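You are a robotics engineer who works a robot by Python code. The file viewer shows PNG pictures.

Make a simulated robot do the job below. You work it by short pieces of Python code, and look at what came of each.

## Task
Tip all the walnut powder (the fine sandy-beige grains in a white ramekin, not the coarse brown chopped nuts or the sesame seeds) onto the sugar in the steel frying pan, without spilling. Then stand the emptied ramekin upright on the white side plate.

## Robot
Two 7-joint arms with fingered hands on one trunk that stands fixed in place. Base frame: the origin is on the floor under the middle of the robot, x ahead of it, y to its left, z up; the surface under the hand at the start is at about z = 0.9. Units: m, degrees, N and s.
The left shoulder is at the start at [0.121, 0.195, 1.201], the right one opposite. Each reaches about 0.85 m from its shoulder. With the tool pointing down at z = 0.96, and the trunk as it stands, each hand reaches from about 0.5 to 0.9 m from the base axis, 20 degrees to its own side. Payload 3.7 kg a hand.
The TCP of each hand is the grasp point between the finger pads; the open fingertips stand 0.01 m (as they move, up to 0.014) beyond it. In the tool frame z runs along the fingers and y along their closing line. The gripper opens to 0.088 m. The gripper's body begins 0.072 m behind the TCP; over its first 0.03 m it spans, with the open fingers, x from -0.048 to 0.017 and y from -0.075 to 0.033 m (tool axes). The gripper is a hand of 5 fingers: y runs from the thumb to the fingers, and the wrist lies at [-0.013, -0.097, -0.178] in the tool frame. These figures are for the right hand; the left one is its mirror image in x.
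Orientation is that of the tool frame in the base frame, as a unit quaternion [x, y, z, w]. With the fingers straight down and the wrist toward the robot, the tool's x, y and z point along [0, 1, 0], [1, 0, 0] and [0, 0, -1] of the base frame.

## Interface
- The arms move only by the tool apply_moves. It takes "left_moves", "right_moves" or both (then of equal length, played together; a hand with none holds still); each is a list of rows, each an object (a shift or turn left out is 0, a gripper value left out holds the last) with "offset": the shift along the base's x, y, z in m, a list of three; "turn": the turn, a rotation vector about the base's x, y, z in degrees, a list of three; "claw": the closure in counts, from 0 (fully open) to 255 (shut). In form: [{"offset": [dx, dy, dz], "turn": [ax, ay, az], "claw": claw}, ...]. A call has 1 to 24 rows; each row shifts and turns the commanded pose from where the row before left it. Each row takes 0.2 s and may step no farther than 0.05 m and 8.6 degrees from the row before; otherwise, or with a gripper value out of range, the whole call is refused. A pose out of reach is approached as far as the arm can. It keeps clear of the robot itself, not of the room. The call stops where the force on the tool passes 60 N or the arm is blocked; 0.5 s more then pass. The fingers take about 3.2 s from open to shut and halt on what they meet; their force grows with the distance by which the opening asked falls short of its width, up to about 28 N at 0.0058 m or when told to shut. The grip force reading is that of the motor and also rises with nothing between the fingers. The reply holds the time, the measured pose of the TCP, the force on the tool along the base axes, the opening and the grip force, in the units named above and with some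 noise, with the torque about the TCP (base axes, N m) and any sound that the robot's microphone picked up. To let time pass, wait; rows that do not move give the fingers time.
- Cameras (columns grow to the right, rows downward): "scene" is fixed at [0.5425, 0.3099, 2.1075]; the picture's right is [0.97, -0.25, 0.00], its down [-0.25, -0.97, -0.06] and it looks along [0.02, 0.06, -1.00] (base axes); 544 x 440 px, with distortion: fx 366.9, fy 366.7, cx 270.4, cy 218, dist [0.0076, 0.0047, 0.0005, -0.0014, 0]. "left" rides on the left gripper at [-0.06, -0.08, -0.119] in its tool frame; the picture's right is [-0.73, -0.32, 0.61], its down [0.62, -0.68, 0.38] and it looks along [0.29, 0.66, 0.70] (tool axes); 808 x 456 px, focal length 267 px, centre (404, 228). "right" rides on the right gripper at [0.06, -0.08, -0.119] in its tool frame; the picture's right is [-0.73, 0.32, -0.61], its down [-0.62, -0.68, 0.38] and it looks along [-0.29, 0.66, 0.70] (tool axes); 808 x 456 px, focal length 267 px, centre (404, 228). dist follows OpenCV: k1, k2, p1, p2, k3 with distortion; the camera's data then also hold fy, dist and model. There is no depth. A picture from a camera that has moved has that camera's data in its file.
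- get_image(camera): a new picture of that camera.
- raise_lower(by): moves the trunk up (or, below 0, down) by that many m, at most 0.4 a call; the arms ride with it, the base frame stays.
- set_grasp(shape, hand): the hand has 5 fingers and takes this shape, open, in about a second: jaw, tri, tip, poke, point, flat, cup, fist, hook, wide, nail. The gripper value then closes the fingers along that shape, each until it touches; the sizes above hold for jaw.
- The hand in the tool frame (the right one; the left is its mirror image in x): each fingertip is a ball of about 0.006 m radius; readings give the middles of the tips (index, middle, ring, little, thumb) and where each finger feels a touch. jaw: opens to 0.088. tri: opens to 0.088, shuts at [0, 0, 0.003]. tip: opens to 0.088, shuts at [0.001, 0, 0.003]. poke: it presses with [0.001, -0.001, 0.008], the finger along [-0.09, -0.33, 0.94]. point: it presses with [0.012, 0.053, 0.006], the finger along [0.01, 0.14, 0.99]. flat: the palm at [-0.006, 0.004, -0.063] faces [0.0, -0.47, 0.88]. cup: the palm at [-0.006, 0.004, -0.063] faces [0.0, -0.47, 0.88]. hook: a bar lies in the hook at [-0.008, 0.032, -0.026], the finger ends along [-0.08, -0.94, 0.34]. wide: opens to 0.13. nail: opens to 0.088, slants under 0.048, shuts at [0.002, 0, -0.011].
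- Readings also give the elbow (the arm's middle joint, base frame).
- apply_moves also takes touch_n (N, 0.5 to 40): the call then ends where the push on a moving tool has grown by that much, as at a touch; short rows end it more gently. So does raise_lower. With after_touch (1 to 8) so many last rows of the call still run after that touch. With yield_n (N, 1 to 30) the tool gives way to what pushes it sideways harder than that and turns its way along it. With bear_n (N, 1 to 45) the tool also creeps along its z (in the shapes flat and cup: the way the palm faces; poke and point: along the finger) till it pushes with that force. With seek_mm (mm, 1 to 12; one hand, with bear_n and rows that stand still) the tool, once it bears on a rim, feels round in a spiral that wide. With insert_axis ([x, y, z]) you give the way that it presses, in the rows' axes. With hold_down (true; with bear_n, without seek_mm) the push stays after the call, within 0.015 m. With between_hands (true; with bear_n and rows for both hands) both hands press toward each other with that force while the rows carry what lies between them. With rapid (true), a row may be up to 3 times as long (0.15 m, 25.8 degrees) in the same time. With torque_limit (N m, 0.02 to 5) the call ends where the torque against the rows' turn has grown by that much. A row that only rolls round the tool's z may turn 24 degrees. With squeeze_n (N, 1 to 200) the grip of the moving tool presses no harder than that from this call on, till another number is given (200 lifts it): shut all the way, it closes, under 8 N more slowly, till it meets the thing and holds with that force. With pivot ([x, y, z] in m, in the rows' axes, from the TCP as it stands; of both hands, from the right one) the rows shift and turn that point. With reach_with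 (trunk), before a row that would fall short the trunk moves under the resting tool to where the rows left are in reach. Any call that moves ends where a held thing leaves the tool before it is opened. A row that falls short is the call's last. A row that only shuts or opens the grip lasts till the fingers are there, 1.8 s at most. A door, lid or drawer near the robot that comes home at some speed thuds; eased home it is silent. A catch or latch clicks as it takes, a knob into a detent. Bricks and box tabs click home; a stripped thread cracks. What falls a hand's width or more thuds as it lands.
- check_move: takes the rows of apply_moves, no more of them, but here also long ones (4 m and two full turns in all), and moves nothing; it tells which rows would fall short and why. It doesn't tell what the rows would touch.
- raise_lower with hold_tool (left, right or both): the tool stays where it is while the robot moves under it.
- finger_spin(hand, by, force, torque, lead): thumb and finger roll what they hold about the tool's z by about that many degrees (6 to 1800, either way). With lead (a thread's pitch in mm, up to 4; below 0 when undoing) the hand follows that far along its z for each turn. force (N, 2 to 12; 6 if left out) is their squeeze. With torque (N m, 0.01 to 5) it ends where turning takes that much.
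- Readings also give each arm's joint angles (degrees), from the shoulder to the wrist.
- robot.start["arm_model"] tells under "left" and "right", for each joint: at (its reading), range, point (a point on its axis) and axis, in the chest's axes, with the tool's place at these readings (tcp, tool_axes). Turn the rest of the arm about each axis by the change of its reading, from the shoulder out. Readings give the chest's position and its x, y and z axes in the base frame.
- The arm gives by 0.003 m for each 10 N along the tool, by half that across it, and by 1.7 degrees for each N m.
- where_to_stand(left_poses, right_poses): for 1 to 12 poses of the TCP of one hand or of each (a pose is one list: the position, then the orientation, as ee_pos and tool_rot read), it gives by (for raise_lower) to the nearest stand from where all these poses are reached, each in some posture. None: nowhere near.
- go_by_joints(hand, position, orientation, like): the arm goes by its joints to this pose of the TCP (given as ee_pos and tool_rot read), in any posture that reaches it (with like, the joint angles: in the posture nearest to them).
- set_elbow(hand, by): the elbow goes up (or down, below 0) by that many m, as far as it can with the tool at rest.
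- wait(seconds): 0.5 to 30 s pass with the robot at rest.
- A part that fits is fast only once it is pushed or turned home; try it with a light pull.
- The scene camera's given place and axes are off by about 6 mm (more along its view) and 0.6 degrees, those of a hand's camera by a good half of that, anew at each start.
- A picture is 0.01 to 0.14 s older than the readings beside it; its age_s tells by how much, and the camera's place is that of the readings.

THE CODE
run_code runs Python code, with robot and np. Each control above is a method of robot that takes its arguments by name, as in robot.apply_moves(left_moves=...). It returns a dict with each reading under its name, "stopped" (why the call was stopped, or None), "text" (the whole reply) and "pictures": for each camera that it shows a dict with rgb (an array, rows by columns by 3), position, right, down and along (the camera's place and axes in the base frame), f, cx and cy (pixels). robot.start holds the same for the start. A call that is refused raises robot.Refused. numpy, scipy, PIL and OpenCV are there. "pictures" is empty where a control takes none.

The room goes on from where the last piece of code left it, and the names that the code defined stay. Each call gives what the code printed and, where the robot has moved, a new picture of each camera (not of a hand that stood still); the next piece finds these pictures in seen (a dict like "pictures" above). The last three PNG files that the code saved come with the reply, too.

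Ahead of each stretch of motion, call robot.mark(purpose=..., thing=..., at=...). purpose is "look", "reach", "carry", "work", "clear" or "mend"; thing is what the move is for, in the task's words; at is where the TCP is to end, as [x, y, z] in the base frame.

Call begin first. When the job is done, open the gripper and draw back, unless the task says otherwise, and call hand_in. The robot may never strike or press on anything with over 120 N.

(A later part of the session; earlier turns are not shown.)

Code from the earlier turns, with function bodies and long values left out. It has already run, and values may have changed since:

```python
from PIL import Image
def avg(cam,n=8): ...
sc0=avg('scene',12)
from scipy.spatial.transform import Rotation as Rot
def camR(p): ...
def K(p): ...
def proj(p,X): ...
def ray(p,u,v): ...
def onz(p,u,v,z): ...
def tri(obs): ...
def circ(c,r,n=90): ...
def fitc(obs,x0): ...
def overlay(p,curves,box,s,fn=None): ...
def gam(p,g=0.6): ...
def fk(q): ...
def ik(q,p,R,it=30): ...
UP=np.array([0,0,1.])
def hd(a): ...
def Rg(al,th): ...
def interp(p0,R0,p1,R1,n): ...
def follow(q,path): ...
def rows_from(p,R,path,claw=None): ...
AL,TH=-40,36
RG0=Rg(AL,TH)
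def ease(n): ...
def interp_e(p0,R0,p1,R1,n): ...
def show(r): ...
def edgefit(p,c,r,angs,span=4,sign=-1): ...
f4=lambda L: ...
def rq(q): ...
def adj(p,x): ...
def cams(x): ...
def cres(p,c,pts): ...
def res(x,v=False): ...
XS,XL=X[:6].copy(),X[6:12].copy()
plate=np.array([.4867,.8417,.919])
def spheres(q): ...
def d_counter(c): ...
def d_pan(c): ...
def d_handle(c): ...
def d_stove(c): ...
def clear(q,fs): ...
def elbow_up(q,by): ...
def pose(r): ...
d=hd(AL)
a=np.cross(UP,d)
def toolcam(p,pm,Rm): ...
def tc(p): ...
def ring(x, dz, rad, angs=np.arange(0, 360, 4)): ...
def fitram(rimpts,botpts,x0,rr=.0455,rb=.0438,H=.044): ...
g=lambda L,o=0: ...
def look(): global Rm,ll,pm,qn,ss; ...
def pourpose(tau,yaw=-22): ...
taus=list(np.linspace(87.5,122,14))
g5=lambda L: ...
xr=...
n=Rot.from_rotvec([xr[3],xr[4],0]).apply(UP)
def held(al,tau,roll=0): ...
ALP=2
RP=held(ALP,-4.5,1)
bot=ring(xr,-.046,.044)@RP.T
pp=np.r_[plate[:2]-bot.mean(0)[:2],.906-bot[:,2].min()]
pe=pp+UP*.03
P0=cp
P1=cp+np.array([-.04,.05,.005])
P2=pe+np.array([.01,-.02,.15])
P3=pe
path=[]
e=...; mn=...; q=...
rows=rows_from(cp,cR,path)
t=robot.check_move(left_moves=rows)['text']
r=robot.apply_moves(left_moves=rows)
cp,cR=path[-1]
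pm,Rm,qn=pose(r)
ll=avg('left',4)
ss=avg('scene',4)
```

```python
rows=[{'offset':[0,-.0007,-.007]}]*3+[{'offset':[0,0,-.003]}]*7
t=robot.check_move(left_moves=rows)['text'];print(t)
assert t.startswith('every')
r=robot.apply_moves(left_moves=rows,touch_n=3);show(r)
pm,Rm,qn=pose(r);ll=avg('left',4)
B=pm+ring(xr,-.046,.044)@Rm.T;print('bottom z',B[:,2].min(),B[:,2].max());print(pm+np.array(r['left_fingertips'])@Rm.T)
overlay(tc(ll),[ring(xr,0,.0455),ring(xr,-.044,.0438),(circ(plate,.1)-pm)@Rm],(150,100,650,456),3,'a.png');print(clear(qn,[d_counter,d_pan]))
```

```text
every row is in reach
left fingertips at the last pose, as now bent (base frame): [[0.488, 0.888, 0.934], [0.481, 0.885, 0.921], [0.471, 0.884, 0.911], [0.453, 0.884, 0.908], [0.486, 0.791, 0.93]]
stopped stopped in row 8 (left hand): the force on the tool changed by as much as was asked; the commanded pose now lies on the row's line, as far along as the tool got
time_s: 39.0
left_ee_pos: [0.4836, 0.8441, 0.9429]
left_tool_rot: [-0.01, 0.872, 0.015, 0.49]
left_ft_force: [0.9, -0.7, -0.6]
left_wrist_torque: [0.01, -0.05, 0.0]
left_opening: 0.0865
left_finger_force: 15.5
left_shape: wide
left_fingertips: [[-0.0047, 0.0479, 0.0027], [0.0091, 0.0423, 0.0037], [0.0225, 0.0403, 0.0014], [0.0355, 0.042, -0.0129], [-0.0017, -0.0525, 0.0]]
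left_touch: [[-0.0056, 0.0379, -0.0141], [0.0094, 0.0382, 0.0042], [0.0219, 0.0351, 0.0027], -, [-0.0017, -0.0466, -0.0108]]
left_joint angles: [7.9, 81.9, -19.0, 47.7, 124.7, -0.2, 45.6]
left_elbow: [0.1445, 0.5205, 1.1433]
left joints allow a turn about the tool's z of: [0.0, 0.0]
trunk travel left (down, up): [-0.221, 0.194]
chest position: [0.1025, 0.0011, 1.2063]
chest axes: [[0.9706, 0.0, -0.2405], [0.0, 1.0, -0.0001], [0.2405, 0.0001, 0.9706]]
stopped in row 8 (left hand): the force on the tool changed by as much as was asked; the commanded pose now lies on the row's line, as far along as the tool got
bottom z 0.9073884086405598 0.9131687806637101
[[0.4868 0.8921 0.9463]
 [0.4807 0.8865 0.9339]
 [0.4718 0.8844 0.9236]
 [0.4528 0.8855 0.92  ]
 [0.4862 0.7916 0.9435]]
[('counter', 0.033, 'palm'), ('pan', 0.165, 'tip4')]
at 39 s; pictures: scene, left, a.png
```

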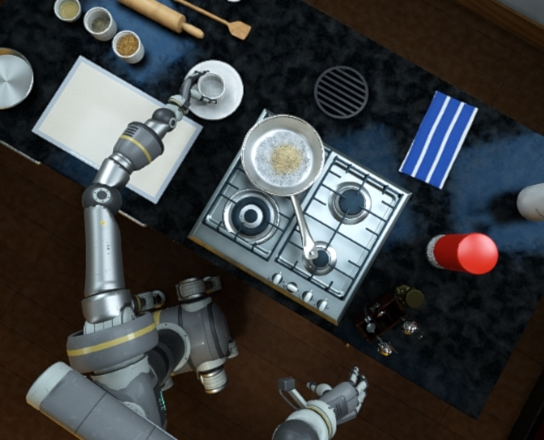

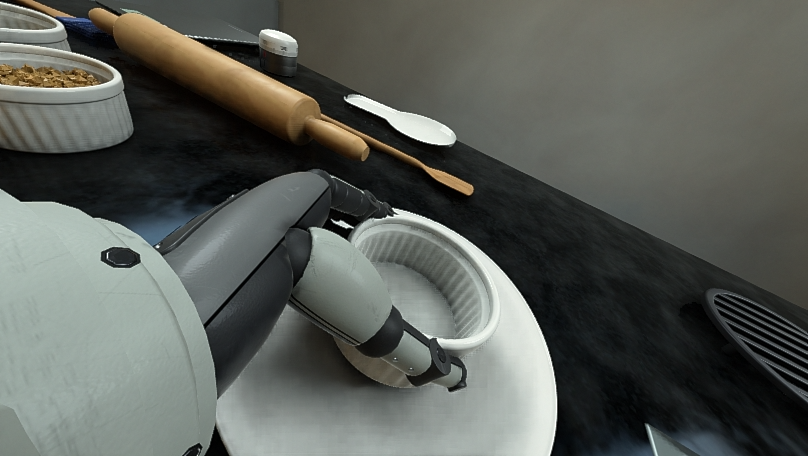

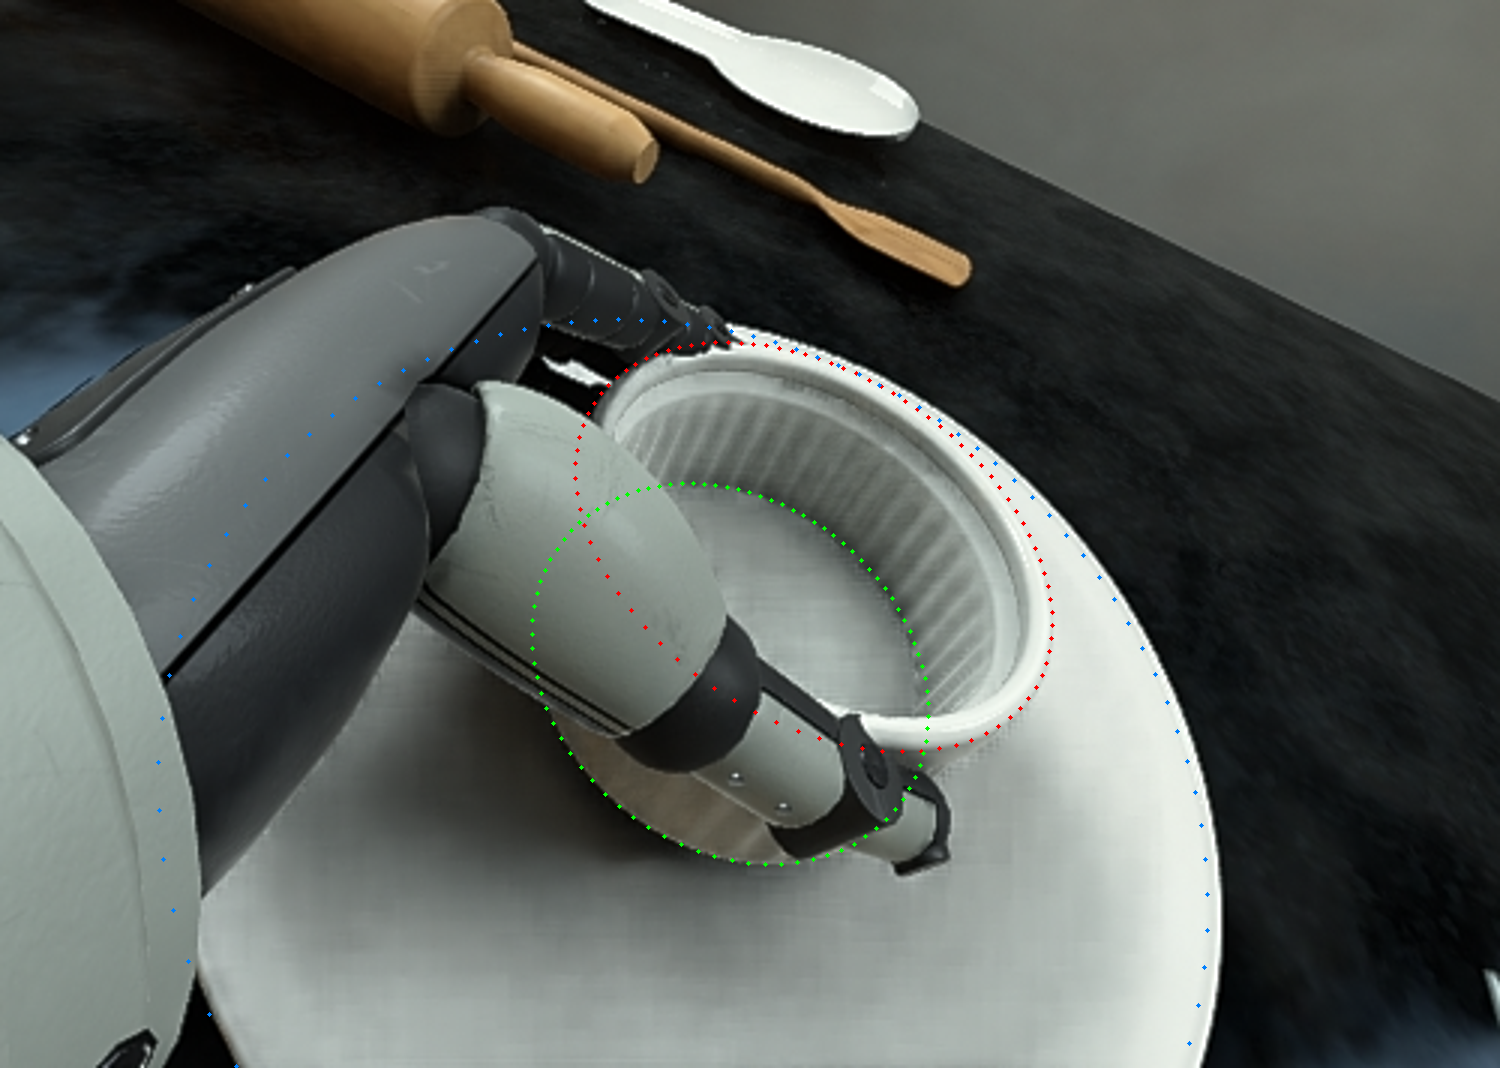

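```python
h=hd(ALP);end=pm-h*.11+UP*.13+np.array([0,-.04,0])
robot.mark(purpose='clear',thing='emptied ramekin on the white side plate',at=end.tolist())
r=robot.apply_moves(left_moves=[{'claw':20}]);show(r)
pm,Rm,qn=pose(r)
if not r['stopped'] and r['left_opening']>.11:
    P0=pm;P1=pm-h*.035+UP*.04;P2=pm-h*.075+UP*.09;P3=end
    path=[((1-u)**3*P0+3*(1-u)**2*u*P1+3*(1-u)*u**2*P2+u**3*P3,Rm) for u in ease(10)]
    rows=rows_from(pm,Rm,path,[10]+[0]*9);t=robot.check_move(left_moves=rows)['text'];print(t)
    assert t.startswith('every')
    r=robot.apply_moves(left_moves=rows);show(r)
pm,Rm,qn=pose(r);ll=avg('left',4);ss=avg('scene',8)
Image.fromarray(ss['rgb']).resize((1632,1320),Image.LANCZOS).save('a.png')
overlay(adj(ll,XL),[circ([plate[0],plate[1],.951],.0455),circ([plate[0],plate[1],.908],.044)],(250,150,808,456),3,'b.png')
df=np.abs(ss['rgb'].astype(int)-sc0['rgb']).max(2);Image.fromarray(np.clip(df*4,0,255).astype(np.uint8)).resize((1088,880)).save('c.png')
```

```text
stopped None
time_s: 41.4
left_ee_pos: [0.484, 0.8443, 0.9425]
left_tool_rot: [-0.011, 0.872, 0.015, 0.49]
left_ft_force: [0.0, 0.0, 0.7]
left_mean force: [-0.2, 0.15, -0.17]
left_wrist_torque: [0.01, 0.0, 0.02]
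left_opening: 0.1215
left_finger_force: 0.1
left_shape: wide
left_fingertips: [[-0.0054, 0.0666, -0.0093], [0.0095, 0.0662, -0.0067], [0.0231, 0.0661, -0.0098], [0.0375, 0.0625, -0.0276], [0.0005, -0.0662, -0.0091]]
left_joint angles: [9.3, 81.7, -20.1, 47.3, 124.5, -0.3, 45.5]
left_elbow: [0.1457, 0.5261, 1.142]
left joints allow a turn about the tool's z of: [0.0, 0.0]
trunk travel left (down, up): [-0.221, 0.194]
chest position: [0.1025, 0.001, 1.2063]
chest axes: [[0.9706, 0.0, -0.2405], [0.0, 1.0, 0.0], [0.2405, 0.0, 0.9706]]
every row is in reach
left fingertips at the last pose, as now bent (base frame): [[0.366, 0.865, 1.082], [0.361, 0.865, 1.069], [0.351, 0.864, 1.058], [0.328, 0.86, 1.056], [0.368, 0.733, 1.075]]
stopped None
time_s: 44.2
left_ee_pos: [0.3744, 0.798, 1.0726]
left_tool_rot: [-0.011, 0.872, 0.015, 0.49]
left_ft_force: [0.2, -0.7, 0.6]
left_wrist_torque: [0.0, -0.03, 0.02]
left_opening: 0.1291
left_finger_force: 0.1
left_shape: wide
left_fingertips: [[-0.0045, 0.0711, -0.0124], [0.0091, 0.0719, -0.0106], [0.0236, 0.071, -0.014], [0.038, 0.0649, -0.0317], [0.0004, -0.0714, -0.0136]]
left_joint angles: [0.0, 126.4, -71.4, 85.2, 120.2, 36.9, 105.7]
left_elbow: [0.1714, 0.4816, 1.3682]
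left joints allow a turn about the tool's z of: [100.0, -20.0]
trunk travel left (down, up): [-0.221, 0.194]
chest position: [0.1026, 0.0009, 1.2062]
chest axes: [[0.9706, 0.0, -0.2408], [0.0, 1.0, 0.0001], [0.2408, -0.0001, 0.9706]]
at 44 s; pictures: scene, left, a.png, b.png, c.png
```

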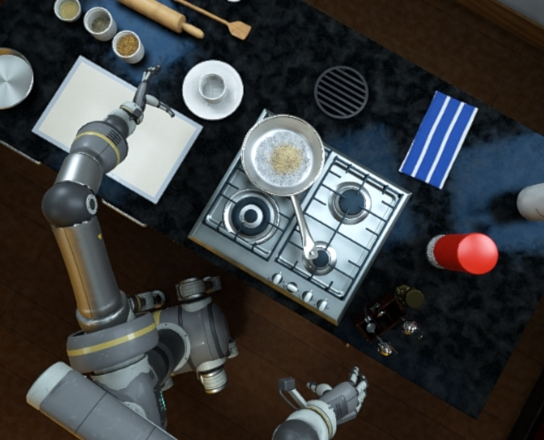

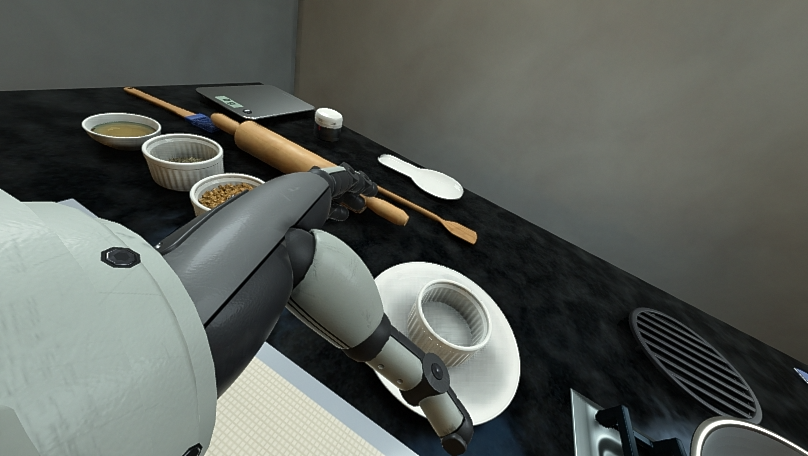

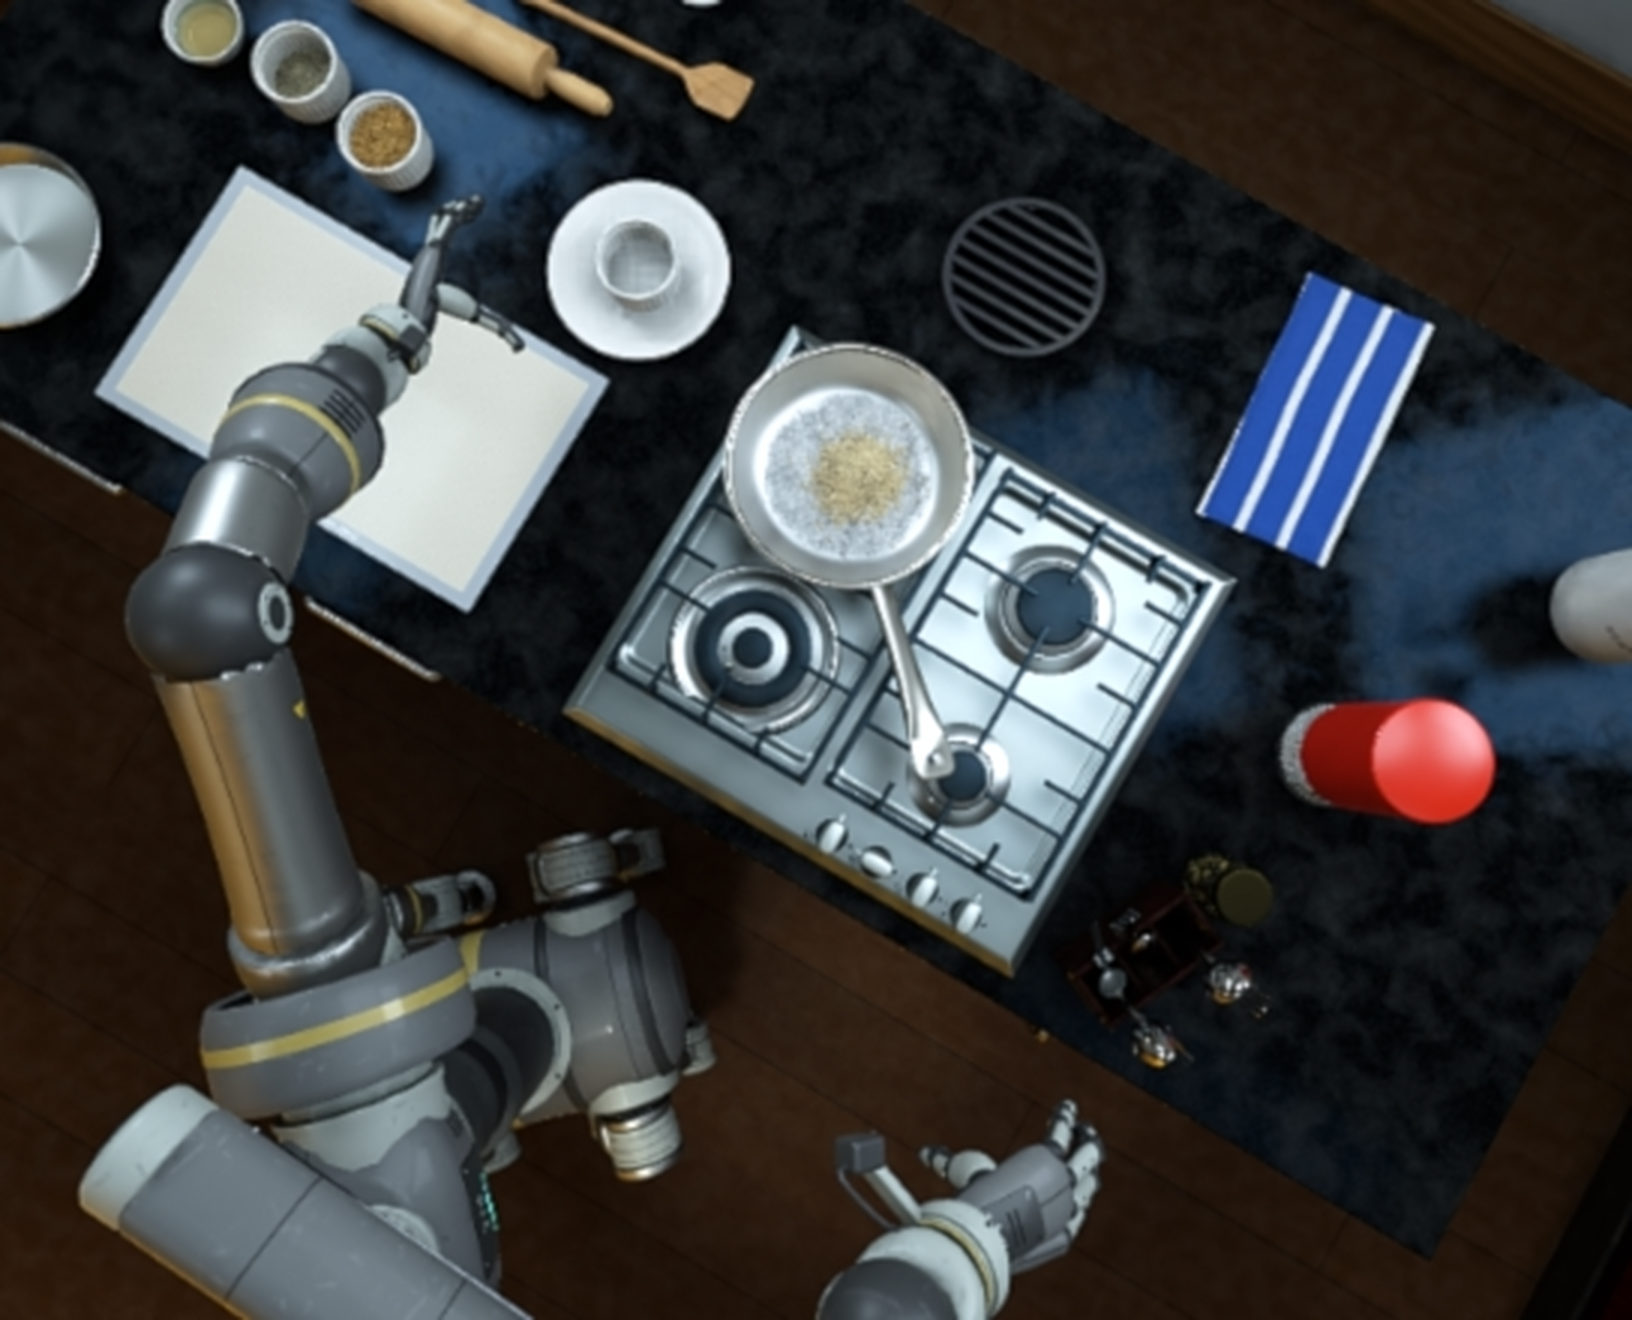

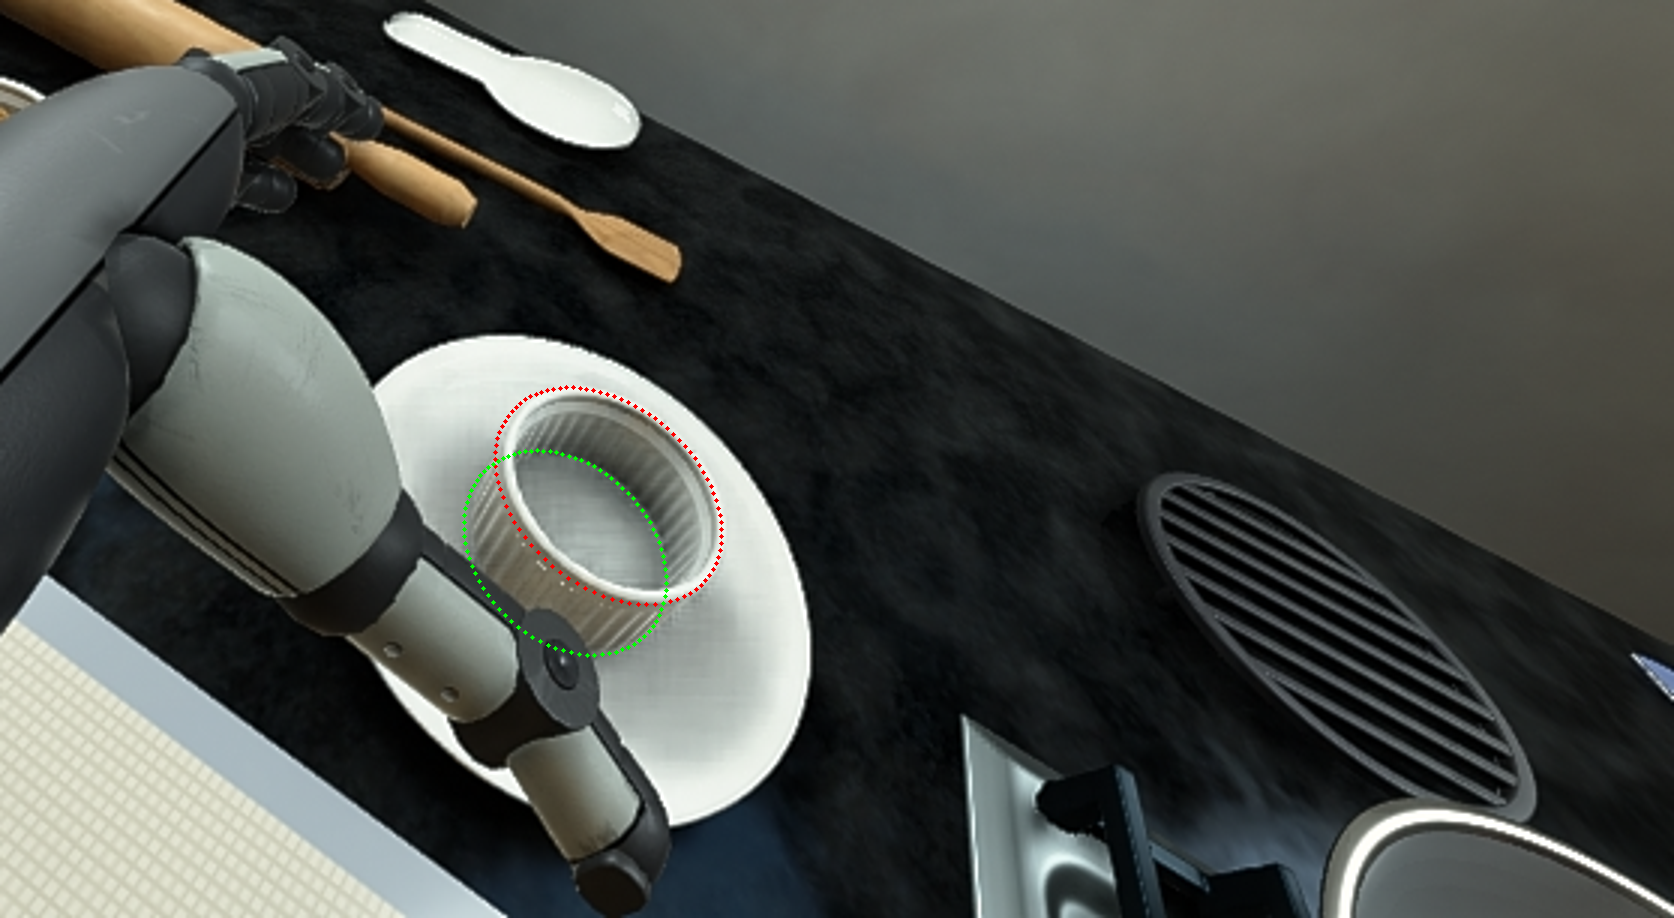

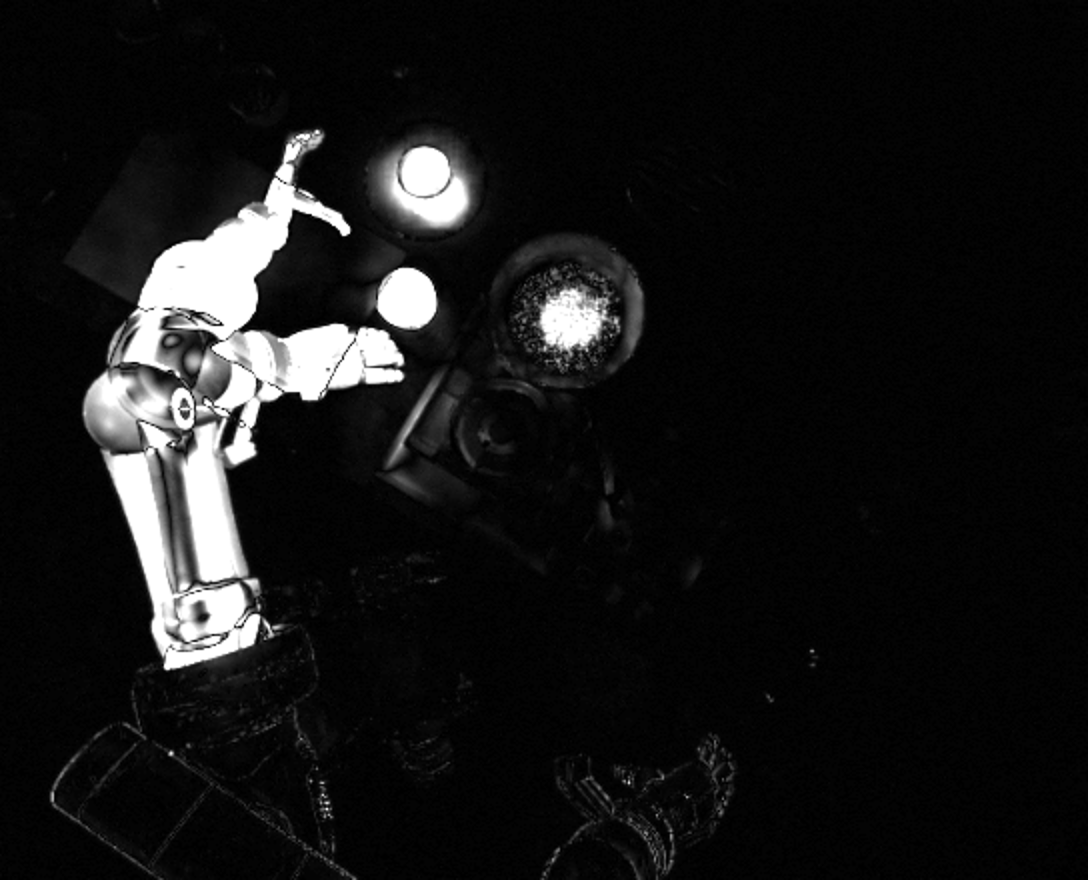

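Request:
hand_in()

```text
Handed in.
```

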